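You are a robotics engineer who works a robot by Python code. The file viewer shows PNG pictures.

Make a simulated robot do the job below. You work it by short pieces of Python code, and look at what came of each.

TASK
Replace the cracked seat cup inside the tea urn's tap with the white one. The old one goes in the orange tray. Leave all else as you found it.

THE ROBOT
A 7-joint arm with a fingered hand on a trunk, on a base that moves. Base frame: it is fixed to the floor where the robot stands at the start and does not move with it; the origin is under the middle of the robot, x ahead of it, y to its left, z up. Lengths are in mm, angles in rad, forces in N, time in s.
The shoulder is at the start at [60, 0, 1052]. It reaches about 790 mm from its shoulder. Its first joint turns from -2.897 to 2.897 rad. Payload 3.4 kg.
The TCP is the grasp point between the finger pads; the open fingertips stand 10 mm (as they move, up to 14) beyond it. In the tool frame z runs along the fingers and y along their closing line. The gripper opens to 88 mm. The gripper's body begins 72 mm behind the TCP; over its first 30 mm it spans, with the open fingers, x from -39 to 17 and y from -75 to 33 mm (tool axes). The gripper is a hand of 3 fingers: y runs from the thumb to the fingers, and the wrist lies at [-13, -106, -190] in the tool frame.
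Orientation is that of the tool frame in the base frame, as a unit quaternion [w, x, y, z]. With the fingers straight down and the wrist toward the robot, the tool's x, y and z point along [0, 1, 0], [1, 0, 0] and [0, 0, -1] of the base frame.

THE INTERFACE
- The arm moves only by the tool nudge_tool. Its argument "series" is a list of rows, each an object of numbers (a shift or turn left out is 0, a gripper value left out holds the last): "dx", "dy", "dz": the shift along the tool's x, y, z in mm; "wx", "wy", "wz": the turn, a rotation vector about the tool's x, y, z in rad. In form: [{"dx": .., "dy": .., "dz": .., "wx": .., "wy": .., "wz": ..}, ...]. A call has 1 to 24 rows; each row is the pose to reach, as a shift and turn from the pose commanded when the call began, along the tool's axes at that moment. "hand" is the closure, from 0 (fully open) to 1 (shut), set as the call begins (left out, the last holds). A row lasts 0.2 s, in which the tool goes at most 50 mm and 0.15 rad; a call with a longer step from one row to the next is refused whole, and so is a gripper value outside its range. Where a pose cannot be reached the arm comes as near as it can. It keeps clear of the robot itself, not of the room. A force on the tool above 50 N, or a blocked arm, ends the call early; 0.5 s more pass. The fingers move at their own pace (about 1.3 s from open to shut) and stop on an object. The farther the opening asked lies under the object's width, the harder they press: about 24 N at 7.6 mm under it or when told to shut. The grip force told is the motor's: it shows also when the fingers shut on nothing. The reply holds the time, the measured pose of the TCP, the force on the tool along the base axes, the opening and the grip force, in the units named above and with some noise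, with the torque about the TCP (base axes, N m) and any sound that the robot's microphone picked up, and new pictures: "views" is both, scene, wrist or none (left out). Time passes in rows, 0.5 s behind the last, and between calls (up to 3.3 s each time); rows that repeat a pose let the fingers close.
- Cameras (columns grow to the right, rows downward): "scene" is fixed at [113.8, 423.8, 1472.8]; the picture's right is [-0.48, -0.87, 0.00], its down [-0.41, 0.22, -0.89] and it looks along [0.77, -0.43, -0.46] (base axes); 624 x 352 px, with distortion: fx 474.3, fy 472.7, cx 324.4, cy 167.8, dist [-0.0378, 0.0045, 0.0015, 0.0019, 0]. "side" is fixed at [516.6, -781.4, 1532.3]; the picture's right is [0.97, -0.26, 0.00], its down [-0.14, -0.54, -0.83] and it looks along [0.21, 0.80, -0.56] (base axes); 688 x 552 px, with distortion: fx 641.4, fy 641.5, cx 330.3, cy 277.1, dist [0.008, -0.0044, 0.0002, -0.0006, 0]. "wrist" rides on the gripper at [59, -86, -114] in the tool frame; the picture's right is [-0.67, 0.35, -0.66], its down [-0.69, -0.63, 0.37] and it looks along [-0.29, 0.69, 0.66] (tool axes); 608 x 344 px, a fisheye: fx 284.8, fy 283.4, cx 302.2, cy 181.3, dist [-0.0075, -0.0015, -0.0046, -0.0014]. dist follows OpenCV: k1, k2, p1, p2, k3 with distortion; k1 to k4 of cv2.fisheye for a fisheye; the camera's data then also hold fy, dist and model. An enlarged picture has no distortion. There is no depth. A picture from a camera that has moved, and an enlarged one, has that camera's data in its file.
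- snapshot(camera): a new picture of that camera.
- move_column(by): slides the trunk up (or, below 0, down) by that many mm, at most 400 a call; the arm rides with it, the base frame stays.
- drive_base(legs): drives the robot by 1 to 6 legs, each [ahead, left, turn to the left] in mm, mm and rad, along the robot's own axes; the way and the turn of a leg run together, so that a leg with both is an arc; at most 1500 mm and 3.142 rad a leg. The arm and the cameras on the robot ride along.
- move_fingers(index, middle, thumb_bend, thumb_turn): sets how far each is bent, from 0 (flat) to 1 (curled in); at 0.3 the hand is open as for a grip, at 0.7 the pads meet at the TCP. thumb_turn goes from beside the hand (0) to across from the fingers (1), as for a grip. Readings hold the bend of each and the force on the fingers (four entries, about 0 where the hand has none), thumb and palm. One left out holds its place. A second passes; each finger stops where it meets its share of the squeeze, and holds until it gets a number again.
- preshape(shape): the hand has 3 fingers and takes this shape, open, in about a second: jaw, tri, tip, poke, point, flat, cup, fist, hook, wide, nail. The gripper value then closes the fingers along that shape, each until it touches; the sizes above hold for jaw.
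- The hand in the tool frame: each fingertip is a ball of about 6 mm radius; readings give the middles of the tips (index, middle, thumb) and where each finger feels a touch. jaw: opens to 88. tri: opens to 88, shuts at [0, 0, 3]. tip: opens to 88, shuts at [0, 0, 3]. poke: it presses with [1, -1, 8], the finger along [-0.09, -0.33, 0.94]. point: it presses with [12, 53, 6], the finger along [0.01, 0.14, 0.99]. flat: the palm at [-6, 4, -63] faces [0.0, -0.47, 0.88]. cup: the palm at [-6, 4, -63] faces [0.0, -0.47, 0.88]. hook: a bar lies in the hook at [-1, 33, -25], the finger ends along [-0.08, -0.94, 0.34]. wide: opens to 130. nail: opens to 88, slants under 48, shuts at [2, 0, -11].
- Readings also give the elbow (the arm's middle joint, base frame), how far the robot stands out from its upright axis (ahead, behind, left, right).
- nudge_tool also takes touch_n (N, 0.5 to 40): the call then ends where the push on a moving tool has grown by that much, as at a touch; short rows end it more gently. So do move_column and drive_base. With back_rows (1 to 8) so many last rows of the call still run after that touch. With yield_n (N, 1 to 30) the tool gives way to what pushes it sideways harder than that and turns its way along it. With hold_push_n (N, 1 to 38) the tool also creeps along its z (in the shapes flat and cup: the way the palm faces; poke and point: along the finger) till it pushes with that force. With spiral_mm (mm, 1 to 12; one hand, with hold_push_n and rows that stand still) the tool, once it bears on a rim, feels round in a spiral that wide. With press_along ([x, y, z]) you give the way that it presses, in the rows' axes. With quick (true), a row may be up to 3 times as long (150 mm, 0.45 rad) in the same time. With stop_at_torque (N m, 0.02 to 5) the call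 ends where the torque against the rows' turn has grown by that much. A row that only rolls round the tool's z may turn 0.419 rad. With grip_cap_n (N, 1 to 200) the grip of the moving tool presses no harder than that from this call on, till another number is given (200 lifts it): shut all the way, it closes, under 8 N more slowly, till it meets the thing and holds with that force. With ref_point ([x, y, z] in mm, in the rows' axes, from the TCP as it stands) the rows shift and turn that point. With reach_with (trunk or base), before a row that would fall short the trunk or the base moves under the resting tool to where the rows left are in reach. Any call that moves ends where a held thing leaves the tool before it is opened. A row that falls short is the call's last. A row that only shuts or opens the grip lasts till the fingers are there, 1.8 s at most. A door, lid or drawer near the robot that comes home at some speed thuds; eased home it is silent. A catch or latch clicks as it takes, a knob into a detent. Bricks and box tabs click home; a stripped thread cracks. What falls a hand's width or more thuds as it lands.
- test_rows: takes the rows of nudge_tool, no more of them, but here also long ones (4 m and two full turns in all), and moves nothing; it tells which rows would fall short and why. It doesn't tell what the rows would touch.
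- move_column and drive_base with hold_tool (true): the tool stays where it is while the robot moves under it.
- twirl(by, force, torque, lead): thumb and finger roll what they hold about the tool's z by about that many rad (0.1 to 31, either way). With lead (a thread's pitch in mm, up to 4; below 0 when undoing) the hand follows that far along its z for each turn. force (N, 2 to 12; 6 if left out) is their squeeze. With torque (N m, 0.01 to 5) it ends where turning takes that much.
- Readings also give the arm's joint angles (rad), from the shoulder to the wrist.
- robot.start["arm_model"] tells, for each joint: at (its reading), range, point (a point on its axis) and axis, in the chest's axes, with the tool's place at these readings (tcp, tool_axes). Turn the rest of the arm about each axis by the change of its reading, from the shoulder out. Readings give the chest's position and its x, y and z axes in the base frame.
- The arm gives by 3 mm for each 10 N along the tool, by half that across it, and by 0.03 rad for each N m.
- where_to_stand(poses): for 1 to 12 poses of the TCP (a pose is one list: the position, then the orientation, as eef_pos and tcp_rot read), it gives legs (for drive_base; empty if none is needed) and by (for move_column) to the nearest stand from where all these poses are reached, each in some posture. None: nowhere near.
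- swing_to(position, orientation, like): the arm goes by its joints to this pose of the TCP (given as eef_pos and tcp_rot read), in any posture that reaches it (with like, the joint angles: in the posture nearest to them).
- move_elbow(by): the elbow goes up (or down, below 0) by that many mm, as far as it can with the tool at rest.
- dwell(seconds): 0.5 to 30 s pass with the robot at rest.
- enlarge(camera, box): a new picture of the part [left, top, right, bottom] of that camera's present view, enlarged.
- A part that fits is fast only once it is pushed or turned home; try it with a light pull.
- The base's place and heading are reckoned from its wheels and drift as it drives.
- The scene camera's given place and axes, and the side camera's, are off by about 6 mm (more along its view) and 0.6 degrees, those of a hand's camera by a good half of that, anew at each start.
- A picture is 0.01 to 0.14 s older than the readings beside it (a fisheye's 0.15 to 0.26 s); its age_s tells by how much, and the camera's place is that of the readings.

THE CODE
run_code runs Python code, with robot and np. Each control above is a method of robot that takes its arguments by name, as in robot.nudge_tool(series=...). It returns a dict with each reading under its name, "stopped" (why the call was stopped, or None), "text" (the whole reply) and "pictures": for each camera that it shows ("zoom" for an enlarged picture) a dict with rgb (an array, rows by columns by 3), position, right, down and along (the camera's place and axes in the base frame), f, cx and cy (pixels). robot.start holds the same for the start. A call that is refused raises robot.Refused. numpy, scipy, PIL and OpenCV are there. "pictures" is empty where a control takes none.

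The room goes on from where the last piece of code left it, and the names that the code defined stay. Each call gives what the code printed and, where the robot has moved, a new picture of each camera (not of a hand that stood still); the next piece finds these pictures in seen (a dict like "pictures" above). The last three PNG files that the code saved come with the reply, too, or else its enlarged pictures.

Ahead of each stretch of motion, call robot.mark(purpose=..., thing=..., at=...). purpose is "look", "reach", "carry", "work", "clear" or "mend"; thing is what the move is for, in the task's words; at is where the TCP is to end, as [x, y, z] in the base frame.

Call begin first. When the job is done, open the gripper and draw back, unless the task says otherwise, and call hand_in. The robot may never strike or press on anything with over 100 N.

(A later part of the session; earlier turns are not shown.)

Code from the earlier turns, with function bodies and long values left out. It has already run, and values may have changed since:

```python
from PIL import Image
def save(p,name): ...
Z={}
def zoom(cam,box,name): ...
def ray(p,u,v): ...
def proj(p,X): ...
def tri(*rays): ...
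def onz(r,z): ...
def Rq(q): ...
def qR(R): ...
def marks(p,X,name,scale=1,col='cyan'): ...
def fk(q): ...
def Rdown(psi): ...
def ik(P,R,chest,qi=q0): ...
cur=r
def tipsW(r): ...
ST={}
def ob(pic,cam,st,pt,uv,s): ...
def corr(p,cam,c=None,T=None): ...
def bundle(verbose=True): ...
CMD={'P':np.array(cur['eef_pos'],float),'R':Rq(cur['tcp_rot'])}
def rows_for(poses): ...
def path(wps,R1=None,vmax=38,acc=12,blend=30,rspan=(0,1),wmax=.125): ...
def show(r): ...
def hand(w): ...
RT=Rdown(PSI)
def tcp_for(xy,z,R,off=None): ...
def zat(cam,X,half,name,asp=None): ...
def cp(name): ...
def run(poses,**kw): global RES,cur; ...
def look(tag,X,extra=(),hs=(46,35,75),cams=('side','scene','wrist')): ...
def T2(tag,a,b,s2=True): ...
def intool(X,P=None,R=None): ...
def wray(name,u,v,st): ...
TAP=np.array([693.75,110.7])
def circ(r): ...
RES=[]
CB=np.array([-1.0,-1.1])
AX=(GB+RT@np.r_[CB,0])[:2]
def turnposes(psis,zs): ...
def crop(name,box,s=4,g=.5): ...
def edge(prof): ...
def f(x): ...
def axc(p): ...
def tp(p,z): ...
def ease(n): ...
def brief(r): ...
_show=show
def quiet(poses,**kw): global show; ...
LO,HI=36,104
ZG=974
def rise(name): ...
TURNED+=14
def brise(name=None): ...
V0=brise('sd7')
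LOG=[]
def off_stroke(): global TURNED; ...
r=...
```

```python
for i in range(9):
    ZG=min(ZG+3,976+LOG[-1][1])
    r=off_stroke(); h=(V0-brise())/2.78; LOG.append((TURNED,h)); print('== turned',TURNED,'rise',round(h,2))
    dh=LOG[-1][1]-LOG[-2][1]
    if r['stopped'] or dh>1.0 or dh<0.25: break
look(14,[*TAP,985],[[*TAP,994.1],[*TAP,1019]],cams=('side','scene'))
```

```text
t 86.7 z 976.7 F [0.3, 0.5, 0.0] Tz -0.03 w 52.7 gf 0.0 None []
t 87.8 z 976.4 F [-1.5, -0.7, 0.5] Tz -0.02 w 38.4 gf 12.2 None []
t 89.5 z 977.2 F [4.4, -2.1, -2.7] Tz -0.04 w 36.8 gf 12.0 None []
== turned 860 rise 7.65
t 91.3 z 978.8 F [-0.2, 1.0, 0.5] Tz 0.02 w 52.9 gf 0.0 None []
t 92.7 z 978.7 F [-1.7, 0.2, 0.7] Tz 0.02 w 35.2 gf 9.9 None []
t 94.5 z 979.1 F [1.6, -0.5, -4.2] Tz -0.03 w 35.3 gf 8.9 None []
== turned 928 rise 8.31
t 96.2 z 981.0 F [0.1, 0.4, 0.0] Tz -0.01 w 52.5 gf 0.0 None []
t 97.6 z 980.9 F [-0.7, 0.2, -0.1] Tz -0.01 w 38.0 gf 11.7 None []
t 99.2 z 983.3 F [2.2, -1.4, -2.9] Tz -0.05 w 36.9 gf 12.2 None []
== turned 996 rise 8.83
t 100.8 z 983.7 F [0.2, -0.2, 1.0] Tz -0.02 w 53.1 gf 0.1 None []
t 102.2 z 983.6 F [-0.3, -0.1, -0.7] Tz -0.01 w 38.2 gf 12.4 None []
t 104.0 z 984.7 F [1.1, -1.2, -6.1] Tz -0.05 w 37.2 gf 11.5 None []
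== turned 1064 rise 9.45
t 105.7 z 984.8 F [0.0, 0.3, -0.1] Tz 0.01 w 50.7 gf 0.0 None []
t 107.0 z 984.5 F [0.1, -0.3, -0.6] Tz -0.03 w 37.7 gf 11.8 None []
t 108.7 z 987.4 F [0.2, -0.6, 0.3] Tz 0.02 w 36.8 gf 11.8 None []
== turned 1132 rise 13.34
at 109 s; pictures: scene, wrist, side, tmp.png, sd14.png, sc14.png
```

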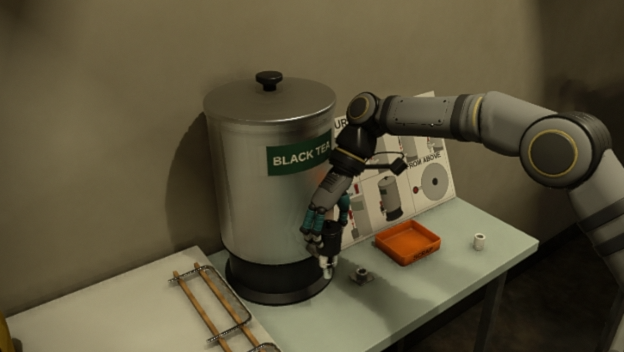

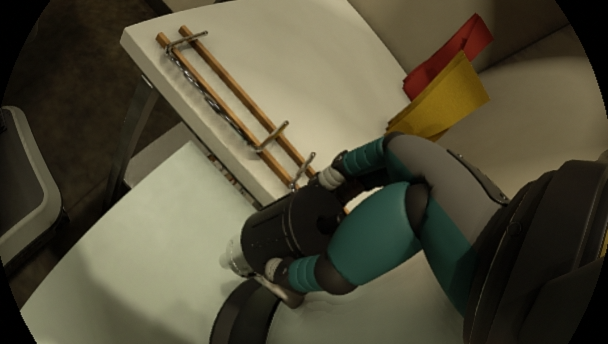

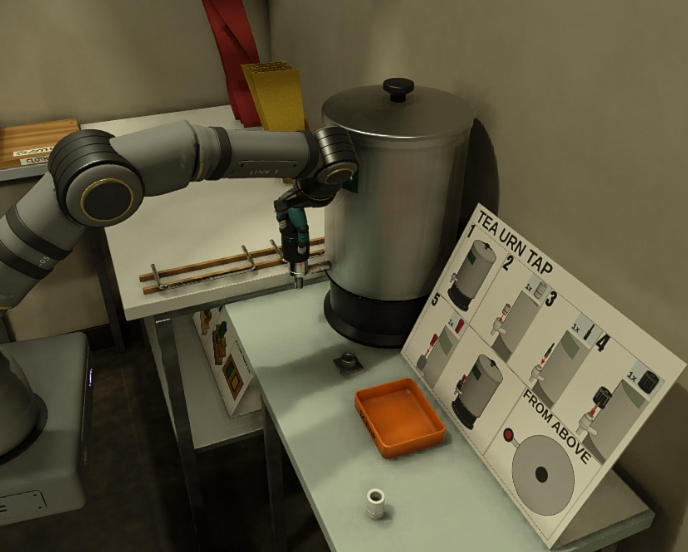

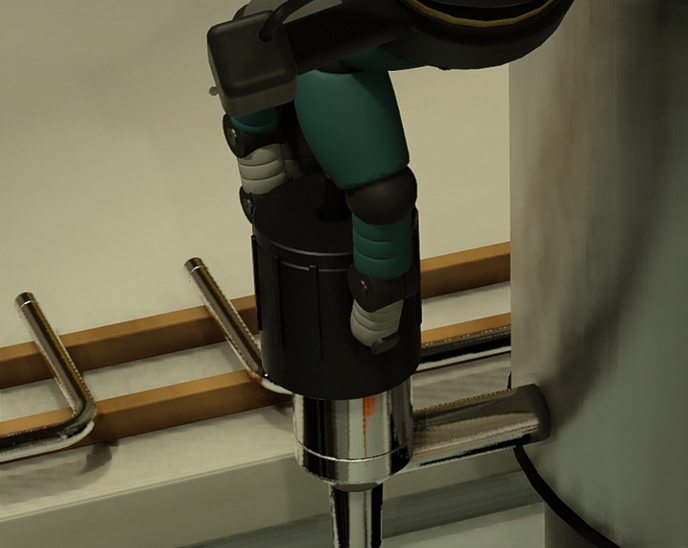

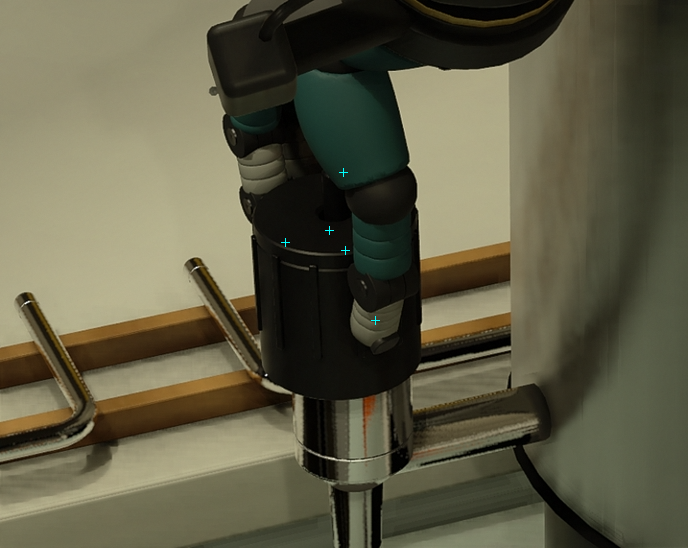

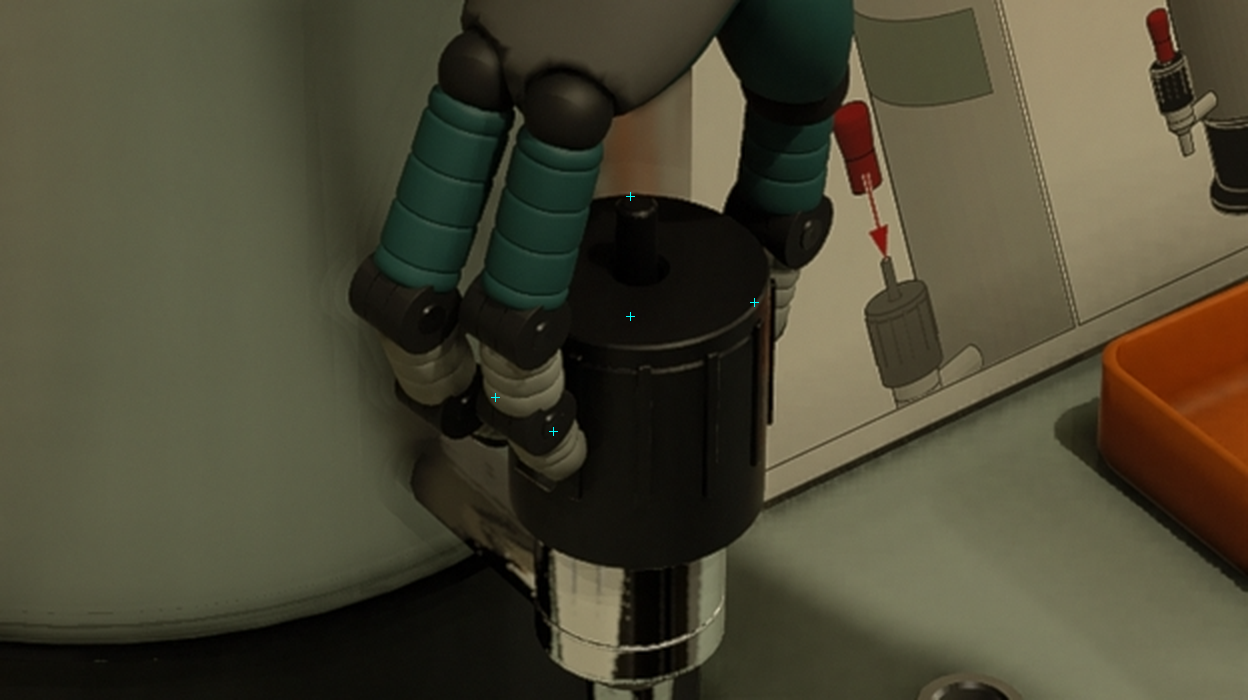

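```python
BP=np.array([664.,-45.]); RB=Rdown(45)
c=CMD['P'].copy(); up=c+[2.2,0.7,0]
robot.mark(purpose='carry',thing="tap's bonnet",at=[*BP,829.])
lift=[(up+[0,0,z],CMD['R']) for z in (2,7,15,26)]
keep=dict(CMD); CMD['P']=lift[-1][0]
rest=path([up+[0,0,92],[672,20,1062],[*BP,930],[*BP,838]],RB,blend=18,vmax=32,acc=14,rspan=(0.03,0.8))
CMD.update(keep)
pp=lift+rest; print(len(pp),np.array([p for p,_ in pp])); print(robot.test_rows(series=rows_for(pp))['text'])
```

```text
18 [[ 693.28  111.42  990.75]
 [ 693.28  111.42  995.75]
 [ 693.28  111.42 1003.75]
 [ 693.28  111.42 1014.75]
 [ 693.28  111.42 1028.25]
 [ 693.28  111.42 1055.25]
 [ 690.23   98.32 1077.73]
 [ 683.36   68.8  1072.01]
 [ 676.5    39.33 1065.96]
 [ 671.36   14.5  1050.14]
 [ 669.61    0.62 1022.65]
 [ 667.94  -12.99  995.  ]
 [ 666.26  -26.6   967.36]
 [ 664.63  -39.91  939.58]
 [ 664.    -45.    909.36]
 [ 664.    -45.    878.5 ]
 [ 664.    -45.    851.5 ]
 [ 664.    -45.    838.  ]]
every row is in reach
fingertips at the last pose, as now bent (base frame): [[677.0, -25.0, 833.0], [687.0, -35.0, 833.0], [644.0, -64.0, 834.0]]
at 109 s; pictures: scene, wrist, side
```

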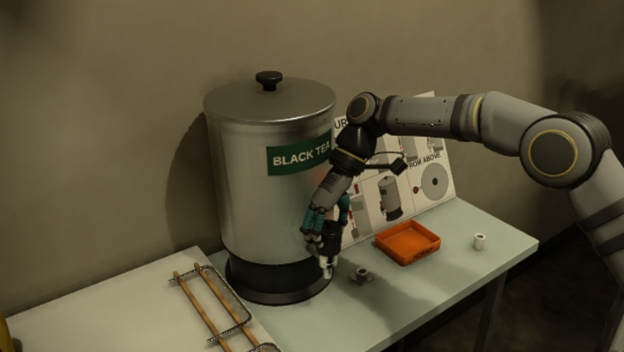

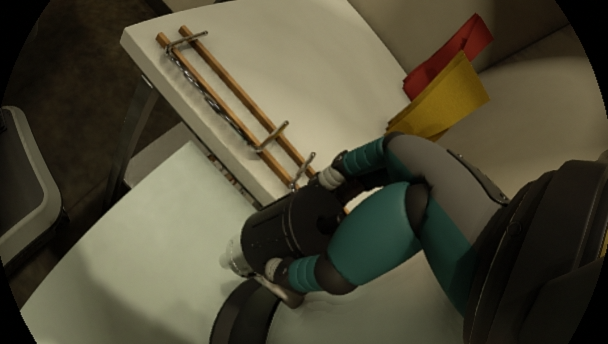

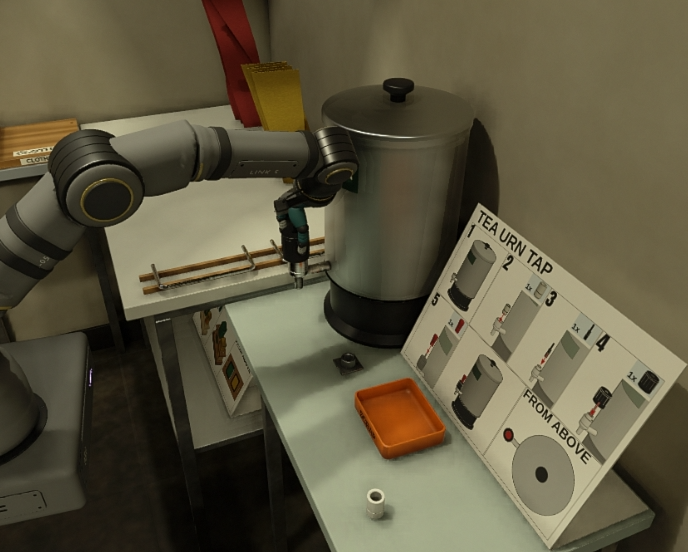

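```python
r=run(pp); print(circ(r),r['joint angles'])
if not r['stopped']:
    r=run([(np.array([*BP,z]),RB) for z in (835,832.5,830.5,828.5,826.5,824.5,822.5)],touch_n=3)
ST[15]=r
look(15,[*BP,830],[[*BP,800]],cams=('side','scene'))
zat('side',[*TAP,980],46,'sd15t'); zat('scene',[*TAP,980],35,'sc15t')
```

```text
t 113.3 pos [663.7, -45.9, 835.6] cmd [664. -45. 838.] yaw 45.2 zax [  -0.2    0.1 -100. ] F [1.0, -0.4, -0.6] T [0.01, 0.03, 0.02] w 36.7 gf 11.8 stop None
    finger forces: [7.4, 3.4, 0.1, 0.0, 10.6, 0.1]
    fingertips: [[4.6, 23.9, 2.8], [-9.7, 23.8, 2.7], [-0.3, -25.2, 2.4]]
    touch: [[4.9, 21.1, 3.4], [-7.9, 19.8, 2.9], [-0.2, -21.6, 2.0]]
    joints allow a turn about the tool's z of: [0.349, -2.793]
(array([-2.38, -0.2 ]), np.float64(25.08878352550017)) [0.29, 0.55, 0.23, 1.979, 1.101, 0.422, -1.887]
t 115.0 pos [662.7, -45.7, 827.6] cmd [662.7 -45.7 827.6] yaw 45.2 zax [  -0.2    0.1 -100. ] F [0.5, -1.2, 0.4] T [0.02, 0.0, 0.0] w 36.8 gf 11.7 stop stopped in row 6: the force on the tool changed by as much as was asked; the commanded pose now lies on the row's line, as far along as the tool got
    finger forces: [8.0, 3.0, 0.1, 0.1, 10.8, 0.0]
    fingertips: [[4.6, 23.9, 2.8], [-9.8, 22.7, 3.9], [1.5, -25.8, 1.7]]
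    touch: [[4.9, 20.8, 2.5], [-7.8, 20.2, 1.8], [0.9, -21.4, 2.5]]
    joints allow a turn about the tool's z of: [0.175, -2.793]
    stopped in row 6: the force on the tool changed by as much as was asked; the commanded pose now lies on the row's line, as far along as the tool got
at 115 s; pictures: scene, wrist, side, sc15.png, sd15t.png, sc15t.png
```

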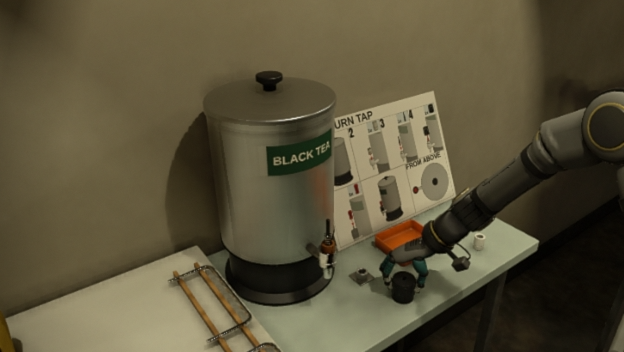

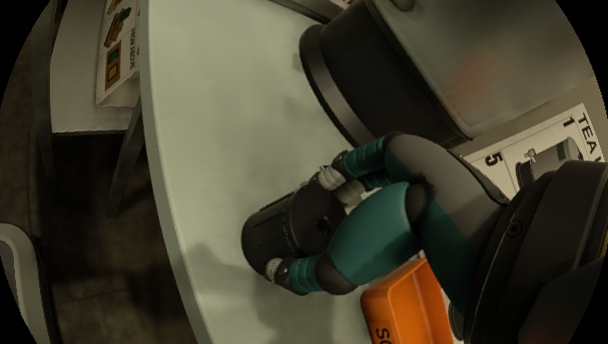

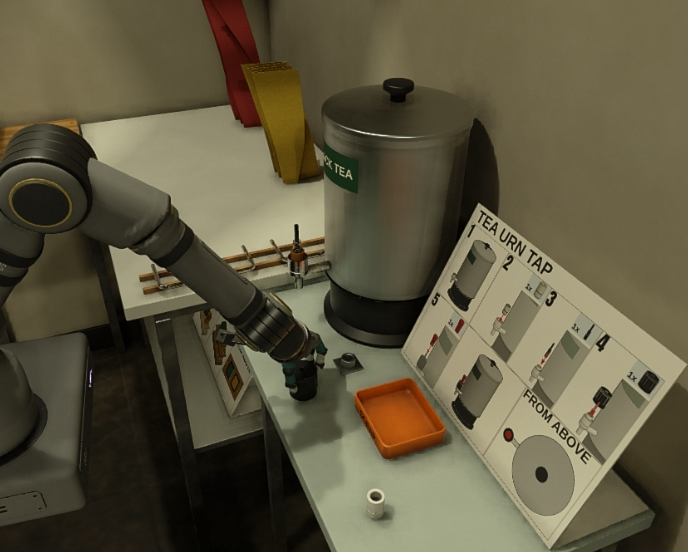

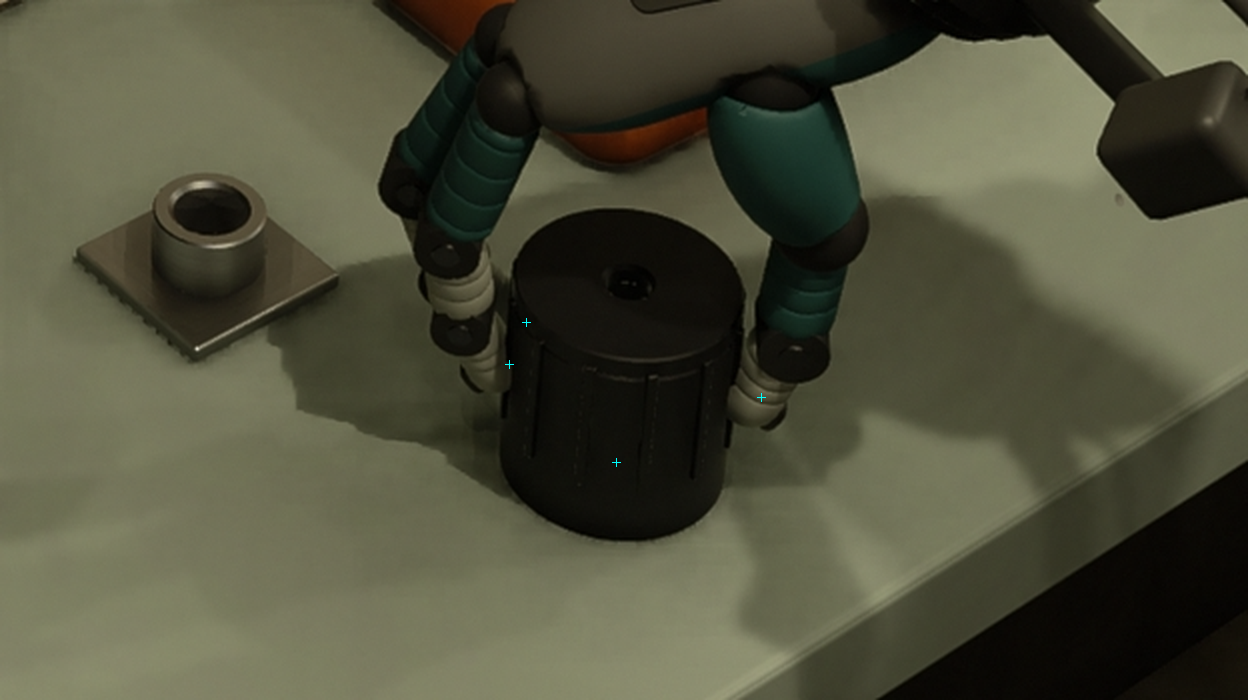

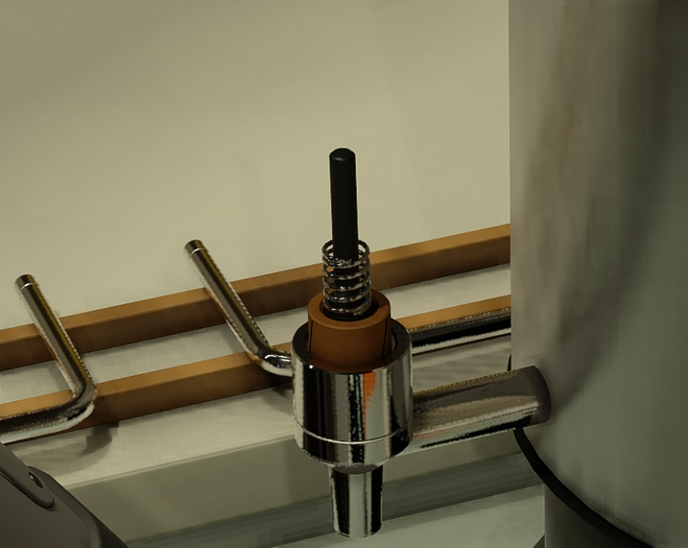

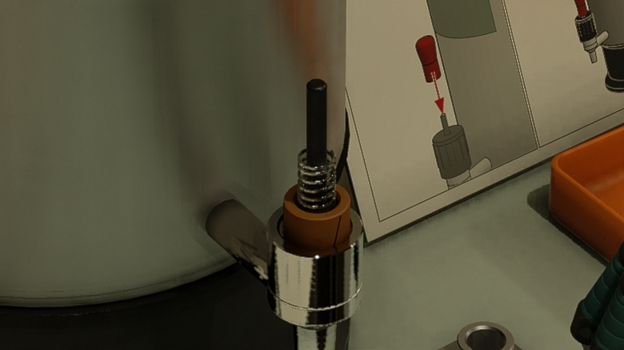

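```python
def run(poses,**kw):
    global cur,RES
    for i in range(0,len(poses),24):
        ch=poses[i:i+24]; P0=CMD['P'].copy(); R0=CMD['R']
        r=robot.nudge_tool(series=rows_for(ch),**kw); cur=r
        M=np.array(r['eef_pos'],float)
        if r['stopped'] and "row's line" in r['stopped']:
            k=int(r['stopped'].split('row ')[1].split(':')[0])-1
            A=P0 if k==0 else np.array(ch[k-1][0]); B=np.array(ch[k][0]); d=B-A
            if np.linalg.norm(d)>1e-6 and np.allclose(ch[k][1],R0,atol=1e-3):
                CMD['P']=A+d*((M-A)@d)/(d@d)
            else: CMD['P']=M; CMD['R']=Rq(r['tcp_rot'])
            RES=[]; break
        if r['stopped'] or any(k in kw for k in('hold_push_n','yield_n')):
            CMD['P']=M; CMD['R']=Rq(r['tcp_rot']); RES=[]
            if r['stopped']: break
        else:
            CMD['P'],CMD['R']=np.array(ch[-1][0],float),ch[-1][1]; RES.append(M-CMD['P'])
    show(r); return r
CMD['P']=np.array([*BP,827.4]); CMD['R']=RB; BPARK=CMD['P'].copy()
for n,a,b in [('stem top',(342.5,154),(316.5,84)),('spring top',(345.5,251),(317,158)),('cup top',(349,304),(317,201)),('body top',(351,345),(316,232))]:
    print(n,tri(ray(cp('sd15t'),*a),ray(cp('sc15t'),*b)))
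robot.mark(purpose='clear',thing="tap's bonnet",at=[*BP,870.])
r=run([(BPARK,RB)]+[(BPARK+[0,0,z],RB) for z in (6,22,42)],hand=hand(54))
XO=-2.0
g=tcp_for(TAP,999,RT)
robot.mark(purpose='reach',thing="tap's stem",at=[float(x) for x in g])
pp=path([[670,15,1036],[g[0],g[1],1048],g],RT,blend=22,vmax=36,acc=11,rspan=(0,.7))
print(np.array([p for p,_ in pp]))
r=run(pp,hand=hand(26)); ST[16]=r; print(r['joint angles'])
look(16,[*TAP,995],[[*TAP,1019]])
```

```text
stem top (array([ 693.33,  110.49, 1019.13]), [0.2632876771930036, 0.2632876771929577])
spring top (array([693.25, 110.36, 988.27]), [0.28281703549626336, 0.28281703549632514])
cup top (array([693.46, 110.6 , 970.28]), [0.8037271329689344, 0.8037271329690935])
body top (array([693.74, 110.81, 956.54]), [0.7320618256060457, 0.7320618256060423])
t 117.1 pos [662.9, -46.3, 869.8] cmd [664.  -45.  869.4] yaw 45.2 zax [  -0.2    0.1 -100. ] F [0.3, 0.4, 0.4] T [0.0, 0.01, -0.02] w 53.4 gf 0.1 stop None
    finger forces: [0.0, 0.0, 0.0, 0.0, 0.1, 0.0]
    fingertips: [[5.3, 32.9, 3.0], [-9.1, 33.3, 3.0], [-0.6, -34.2, 3.2]]
    joints allow a turn about the tool's z of: [6.283, -2.793]
[[ 664.33  -41.66  878.68]
 [ 665.    -34.97  897.24]
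 [ 666.01  -24.94  925.09]
 [ 667.1   -14.01  955.46]
 [ 668.19   -3.07  985.83]
 [ 669.3     7.91 1016.19]
 [ 673.47   30.15 1037.39]
 [ 680.55   61.34 1041.75]
 [ 687.67   92.62 1045.52]
 [ 691.99  111.58 1028.61]
 [ 692.02  111.7  1008.87]
 [ 692.02  111.7   999.  ]]
t 120.0 pos [691.9, 109.9, 1000.7] cmd [692.02 111.7  999.  ] yaw 60.1 zax [   0.2    0.6 -100. ] F [0.0, -0.3, -0.5] T [0.02, 0.02, -0.01] w 26.4 gf 0.0 stop None
    finger forces: [0.0, 0.0, 0.0, 0.0, 0.0, 0.0]
    fingertips: [[5.3, 19.4, 4.0], [-9.2, 19.0, 3.1], [1.0, -19.1, 2.4]]
    joints allow a turn about the tool's z of: [2.618, -1.047]
[-0.093, 0.422, 0.206, 1.541, 0.532, 0.773, -1.094]
at 120 s; pictures: scene, wrist, side, sd16.png, sc16.png, w16.png
```

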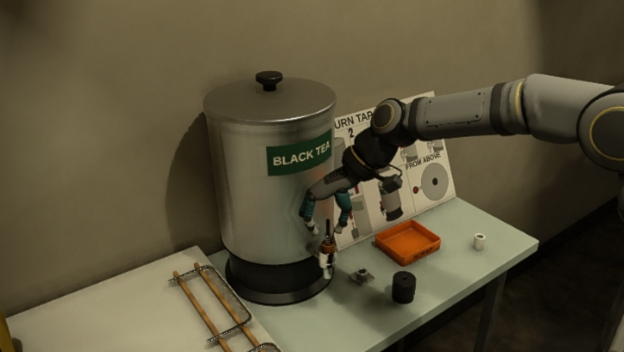

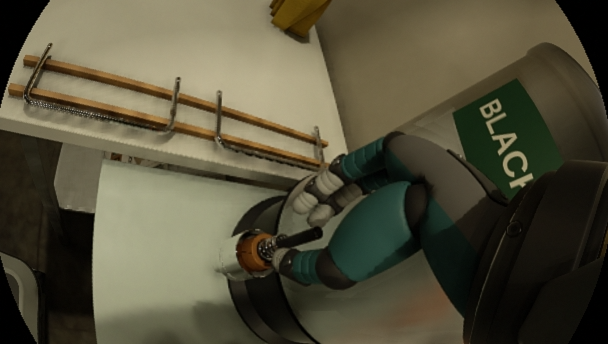

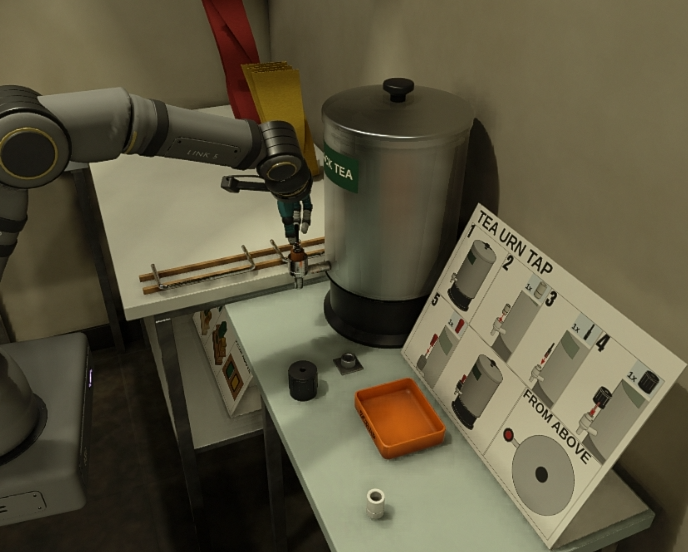

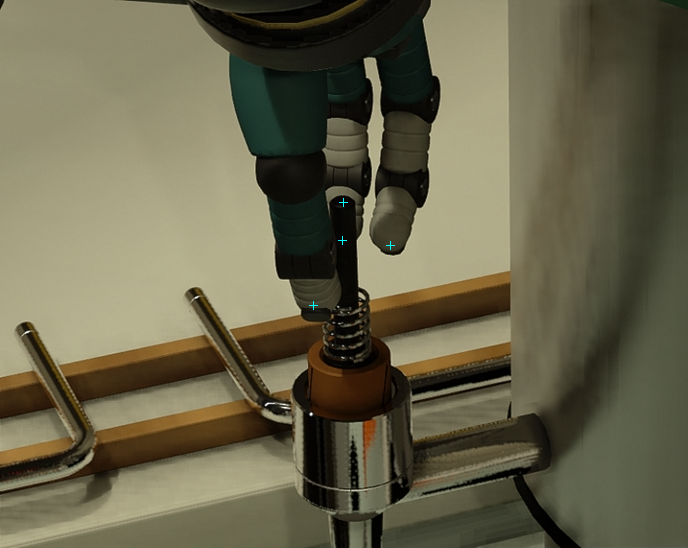

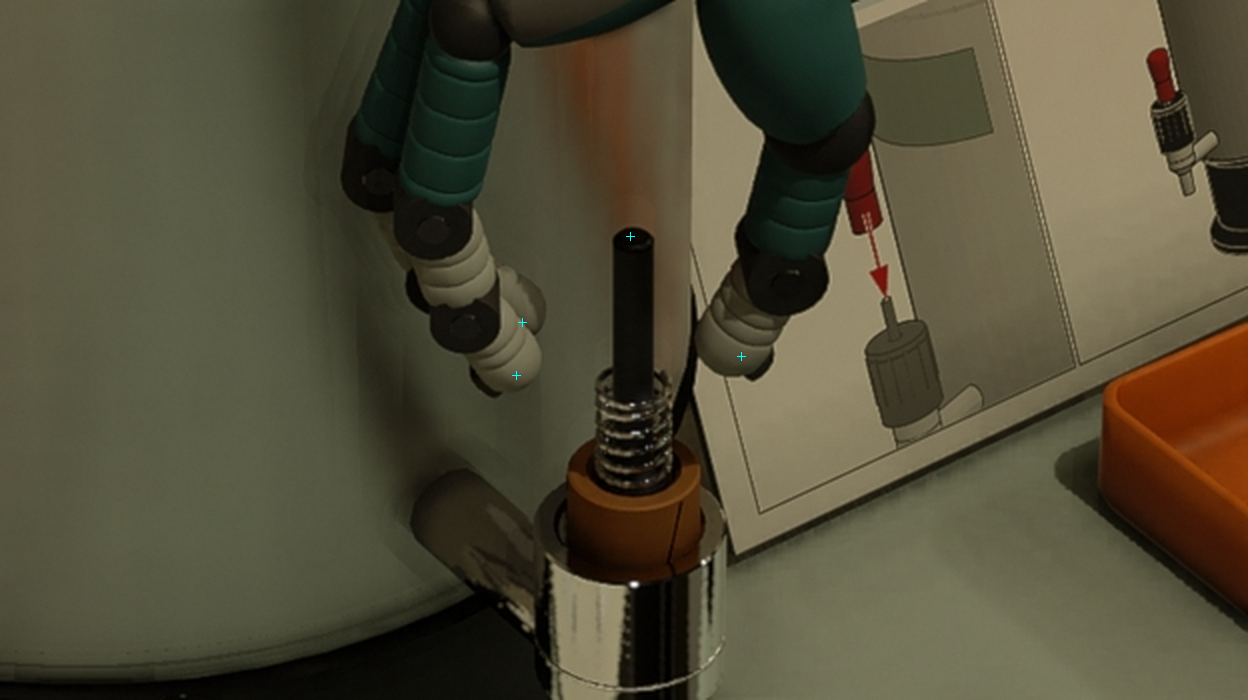

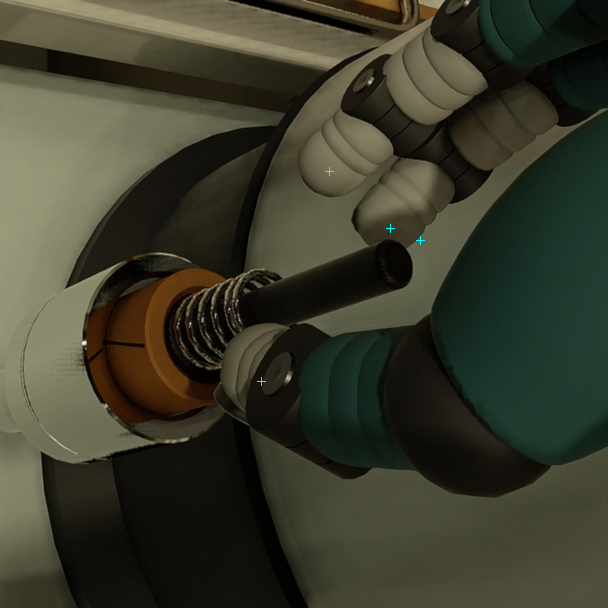

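```python
def tipfit(tag,d,ref):
    out={}
    for n,(a,b) in d.items():
        X,e=T2(tag,a,b); out[n]=X; print(n,X,'tool',intool(X),np.round(e[0],2))
    print('ref',intool(ref)); return out
o=tipfit(16,{'index':((343,222),(509,359)),'middle':((390,233),(515,302)),'thumb':((316,295),(733,341))},[693.3,110.42,998])
```

```text
index [697.48 132.74 999.42] tool [ 5.79 20.95 -0.42] 0.59
middle [709.85 124.43 999.73] tool [-9.08 19.94 -0.73] 0.52
thumb [682.63  96.61 999.32] tool [  0.59 -17.77  -0.32] 0.15
ref [-1.75 -0.47  1.  ]
at 120 s; pictures: none, as the robot has not moved
```

```python
g=CMD['P']+RT@np.array([-0.1,-2.5,1.0])
r=run([(g,RT)]*6,hand=hand(0.6),grip_cap_n=5); print(circ(r)); ST[17]=r
look(17,[*TAP,995],[[*TAP,1019]])
```

```text
t 121.7 pos [690.7, 109.2, 999.4] cmd [690.85 109.48 998.  ] yaw 60.1 zax [   0.2    0.6 -100. ] F [0.0, 0.1, 0.8] T [0.04, 0.0, 0.0] w 2.0 gf 4.3 stop None
    mean force: [-0.13, 0.01, 0.47]
    finger forces: [1.7, 2.3, 0.0, 0.0, 2.6, 0.0]
    fingertips: [[4.5, 1.1, 1.7], [-9.4, 4.6, 3.3], [0.5, -7.8, 1.8]]
    touch: [[0.0, -0.5, 2.0], [-6.7, 2.2, 2.7], [-2.0, -3.5, 2.2]]
    joints allow a turn about the tool's z of: [2.618, -1.222]
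(array([-3.35, -0.72]), np.float64(8.057706429383598))
at 122 s; pictures: scene, wrist, side, sd17.png, sc17.png, w17.png
```

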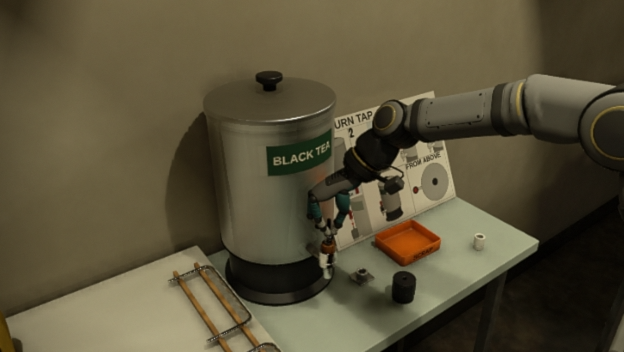

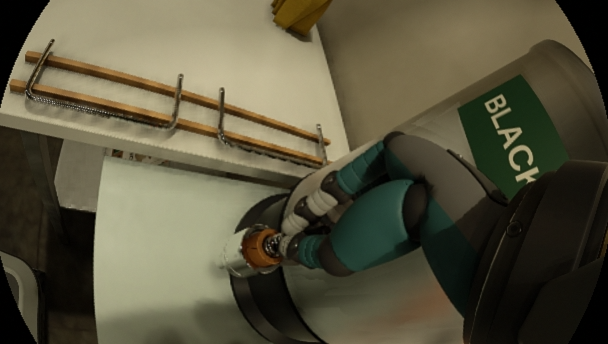

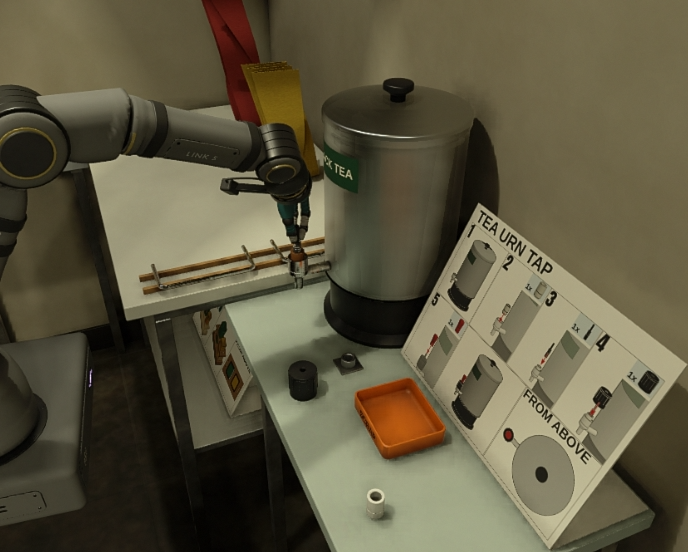

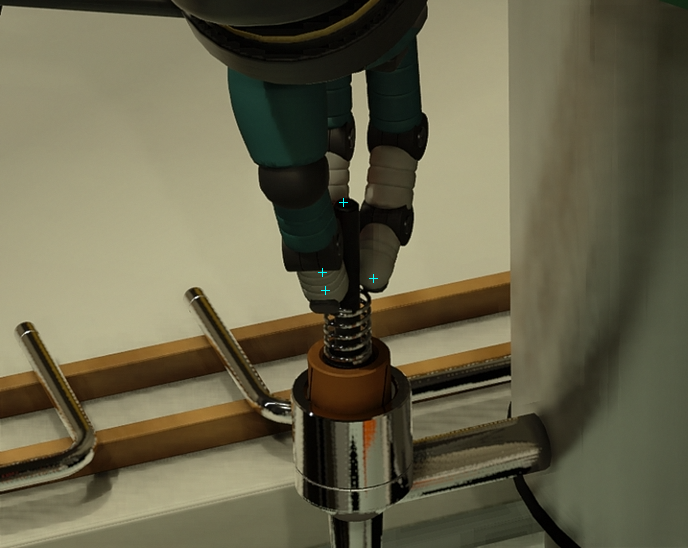

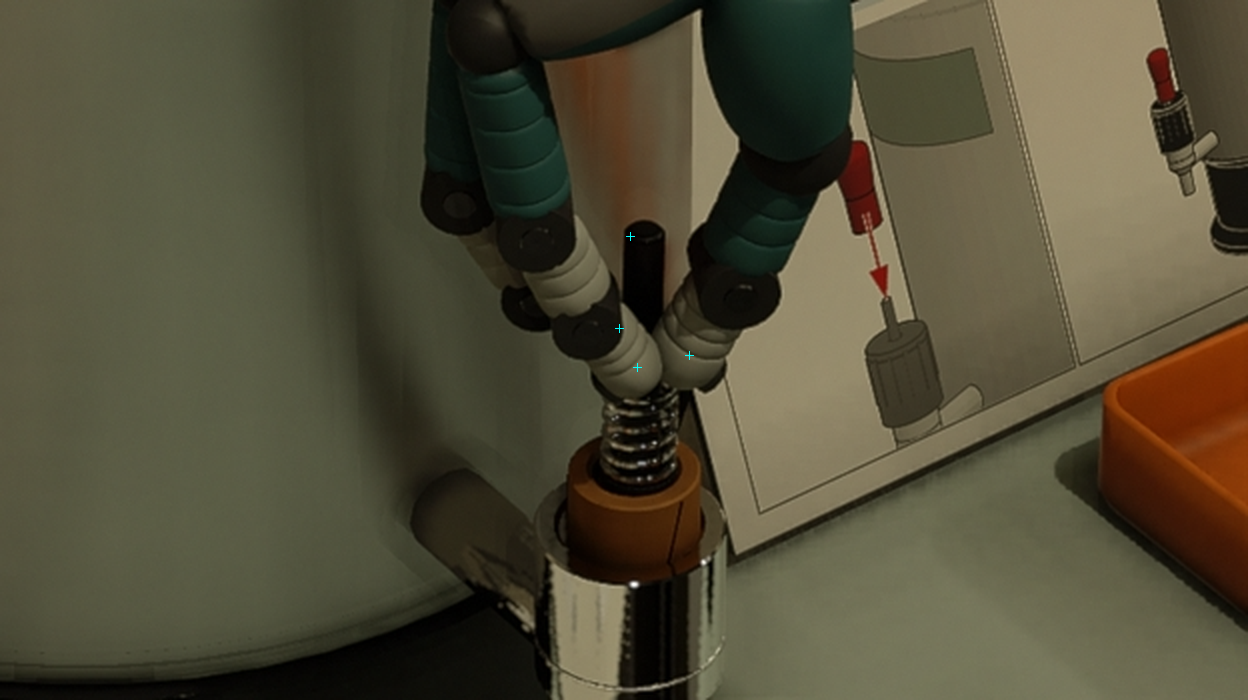

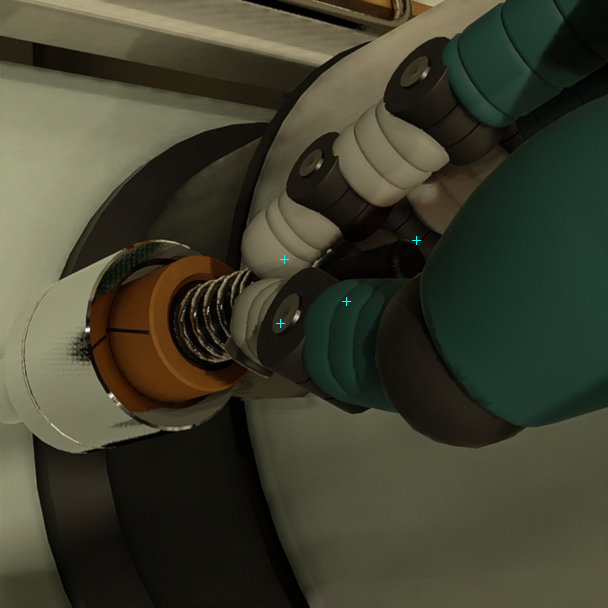

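```python
for k in (1,2,3,6,7,15,16,17):
    r=ST[k]; print(k,r['grip_width'],r['bend'],r['fingertips'],r['finger forces'])
print(cur['text'])
o=tipfit(17,{'index':((322,268),(632,365)),'thumb':((324,289),(694,356)),'rodtop':((347,203),(644,231))},[693.3,110.42,998])
zat('side',[*TAP,995],24,'z1'); zat('scene',[*TAP,995],18,'z2'); zat('wrist',[*TAP,997],42,'z3')
```

```text
1 87.5 [0.3, 0.3, 0.3, 0.97] [[4.9, 49.6, 1.9], [-8.9, 50.7, 2.8], [-0.7, -49.7, 1.0]] [0.1, 0.0, 0.0, 0.0, 0.0, 0.1]
2 45.9 [0.49, 0.49, 0.49, 1.0] [[5.6, 29.4, 4.5], [-9.0, 28.9, 2.5], [0.3, -28.5, 2.7]] [0.0, 0.0, 0.0, 0.0, 0.0, 0.0]
3 10.5 [0.67, 0.64, 0.63, 1.0] [[6.8, 9.5, 3.3], [-10.6, 12.4, 2.6], [1.7, -13.8, 2.6]] [10.0, 7.4, 0.0, 0.1, 17.5, 0.0]
6 62.5 [0.42, 0.41, 0.42, 0.99] [[5.1, 37.1, 4.4], [-8.6, 37.1, 3.4], [0.5, -39.2, 3.2]] [0.0, 0.1, 0.0, 0.0, 0.0, 0.1]
7 38.0 [0.53, 0.53, 0.53, 1.0] [[4.7, 23.8, 3.7], [-9.7, 24.1, 3.2], [0.5, -27.1, 3.7]] [3.4, 1.6, 0.1, 0.1, 7.7, 0.0]
15 36.8 [0.53, 0.54, 0.54, 1.0] [[4.6, 23.9, 2.8], [-9.8, 22.7, 3.9], [1.5, -25.8, 1.7]] [8.0, 3.0, 0.1, 0.1, 10.8, 0.0]
16 26.4 [0.58, 0.58, 0.57, 1.0] [[5.3, 19.4, 4.0], [-9.2, 19.0, 3.1], [1.0, -19.1, 2.4]] [0.0, 0.0, 0.0, 0.0, 0.0, 0.0]
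17 2.0 [0.72, 0.7, 0.67, 1.0] [[4.5, 1.1, 1.7], [-9.4, 4.6, 3.3], [0.5, -7.8, 1.8]] [1.7, 2.3, 0.0, 0.0, 2.6, 0.0]
time: 121.7
eef_pos: [690.7, 109.2, 999.4]
tcp_rot: [0.0, 0.258, 0.966, 0.003]
contact_force: [0.0, 0.1, 0.8]
mean force: [-0.13, 0.01, 0.47]
wrist_torque: [0.04, 0.0, 0.0]
grip_width: 2.0
gripper_force: 4.3
shape: jaw
bend: [0.72, 0.7, 0.67, 1.0]
finger forces: [1.7, 2.3, 0.0, 0.0, 2.6, 0.0]
fingertips: [[4.5, 1.1, 1.7], [-9.4, 4.6, 3.3], [0.5, -7.8, 1.8]]
touch: [[0.0, -0.5, 2.0], [-6.7, 2.2, 2.7], [-2.0, -3.5, 2.2]]
joint angles: [-0.087, 0.417, 0.208, 1.555, 0.539, 0.768, -1.105]
elbow: [364.1, -81.9, 1276.0]
joints allow a turn about the tool's z of: [2.618, -1.222]
trunk travel left (down, up): [-525.0, 65.0]
robot x, y, heading: [166.1, -99.6, 0.009]
stands out: [558.0, 260.0, 260.0, 260.0]
chest position: [166.6, -99.2, 1051.0]
chest axes: [[1.0, 0.0014, 0.0001], [-0.0014, 1.0, -0.0007], [-0.0001, 0.0007, 1.0]]
index [687.72 113.74 997.19] tool [4.85 2.12 0.81] 0.04
thumb [685.8  102.79 996.77] tool [ 1.03 -8.32  1.23] 0.3
rodtop [ 694.    108.19 1019.63] tool [ -3.37   0.45 -21.63] 0.44
ref [-1.65  2.03  0.  ]
at 122 s; pictures: z1.png, z2.png, z3.png
```

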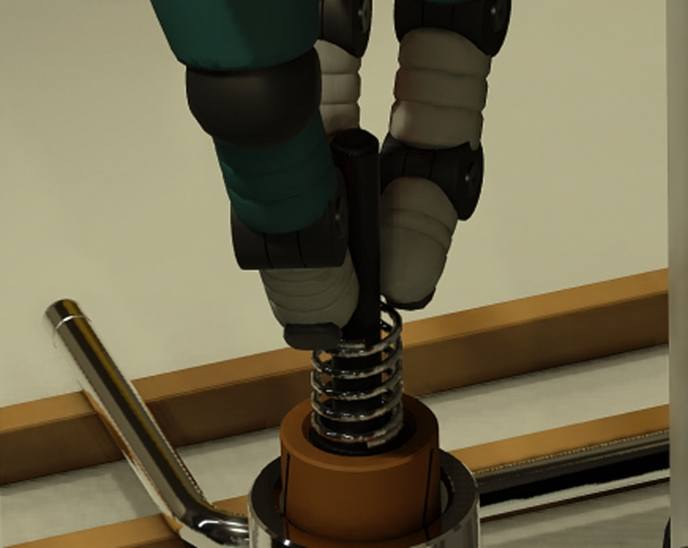

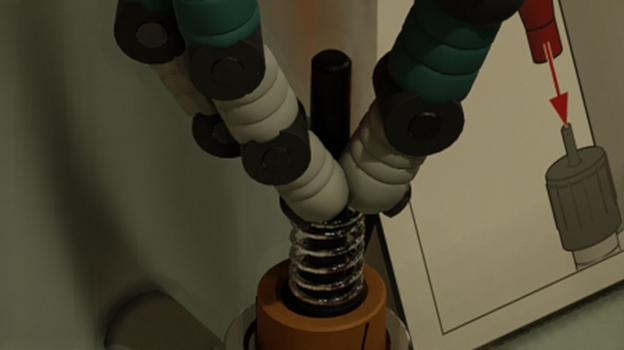

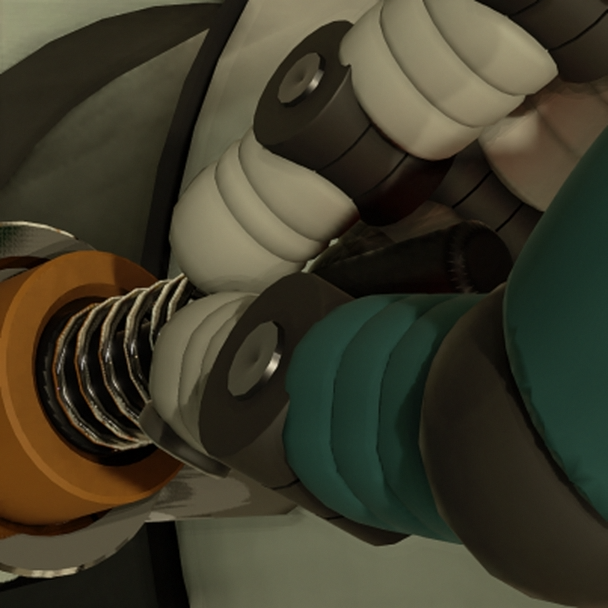

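```python
GS=CMD['P']+[-0.4,1.5,0]
robot.mark(purpose='carry',thing="tap's stem",at=[750.,-3.,862.])
r=run([(GS+[0,0,z],RT) for z in (1,5,12,21,31,40,46,48)]); print(circ(r)); ST[18]=r
for cam,h,n in [('side',36,'sd18'),('scene',32,'sc18'),('wrist',60,'w18')]: zat(cam,[*TAP,1012],h,n)
Image.fromarray(Z['sc18']['rgb']).resize((1248,700),Image.LANCZOS).save('sc18.png')
```

```text
t 123.8 pos [690.2, 110.5, 1048.2] cmd [ 690.45  110.98 1046.  ] yaw 60.1 zax [   0.2    0.6 -100. ] F [0.8, 0.1, 0.3] T [0.0, 0.0, 0.03] w 0.5 gf 3.2 stop None
    finger forces: [1.1, 2.4, 0.0, 0.1, 2.5, 0.1]
    fingertips: [[5.4, -0.5, 2.7], [-8.8, 4.1, 2.7], [-0.5, -8.7, 2.7]]
    touch: [[0.8, 0.1, 3.3], [-6.3, 1.6, 3.6], [-1.3, -4.1, 2.0]]
    joints allow a turn about the tool's z of: [2.443, -1.047]
(array([-2.6 , -0.97]), np.float64(8.01062382341987))
at 124 s; pictures: scene, wrist, side, sd18.png, w18.png, sc18.png
```

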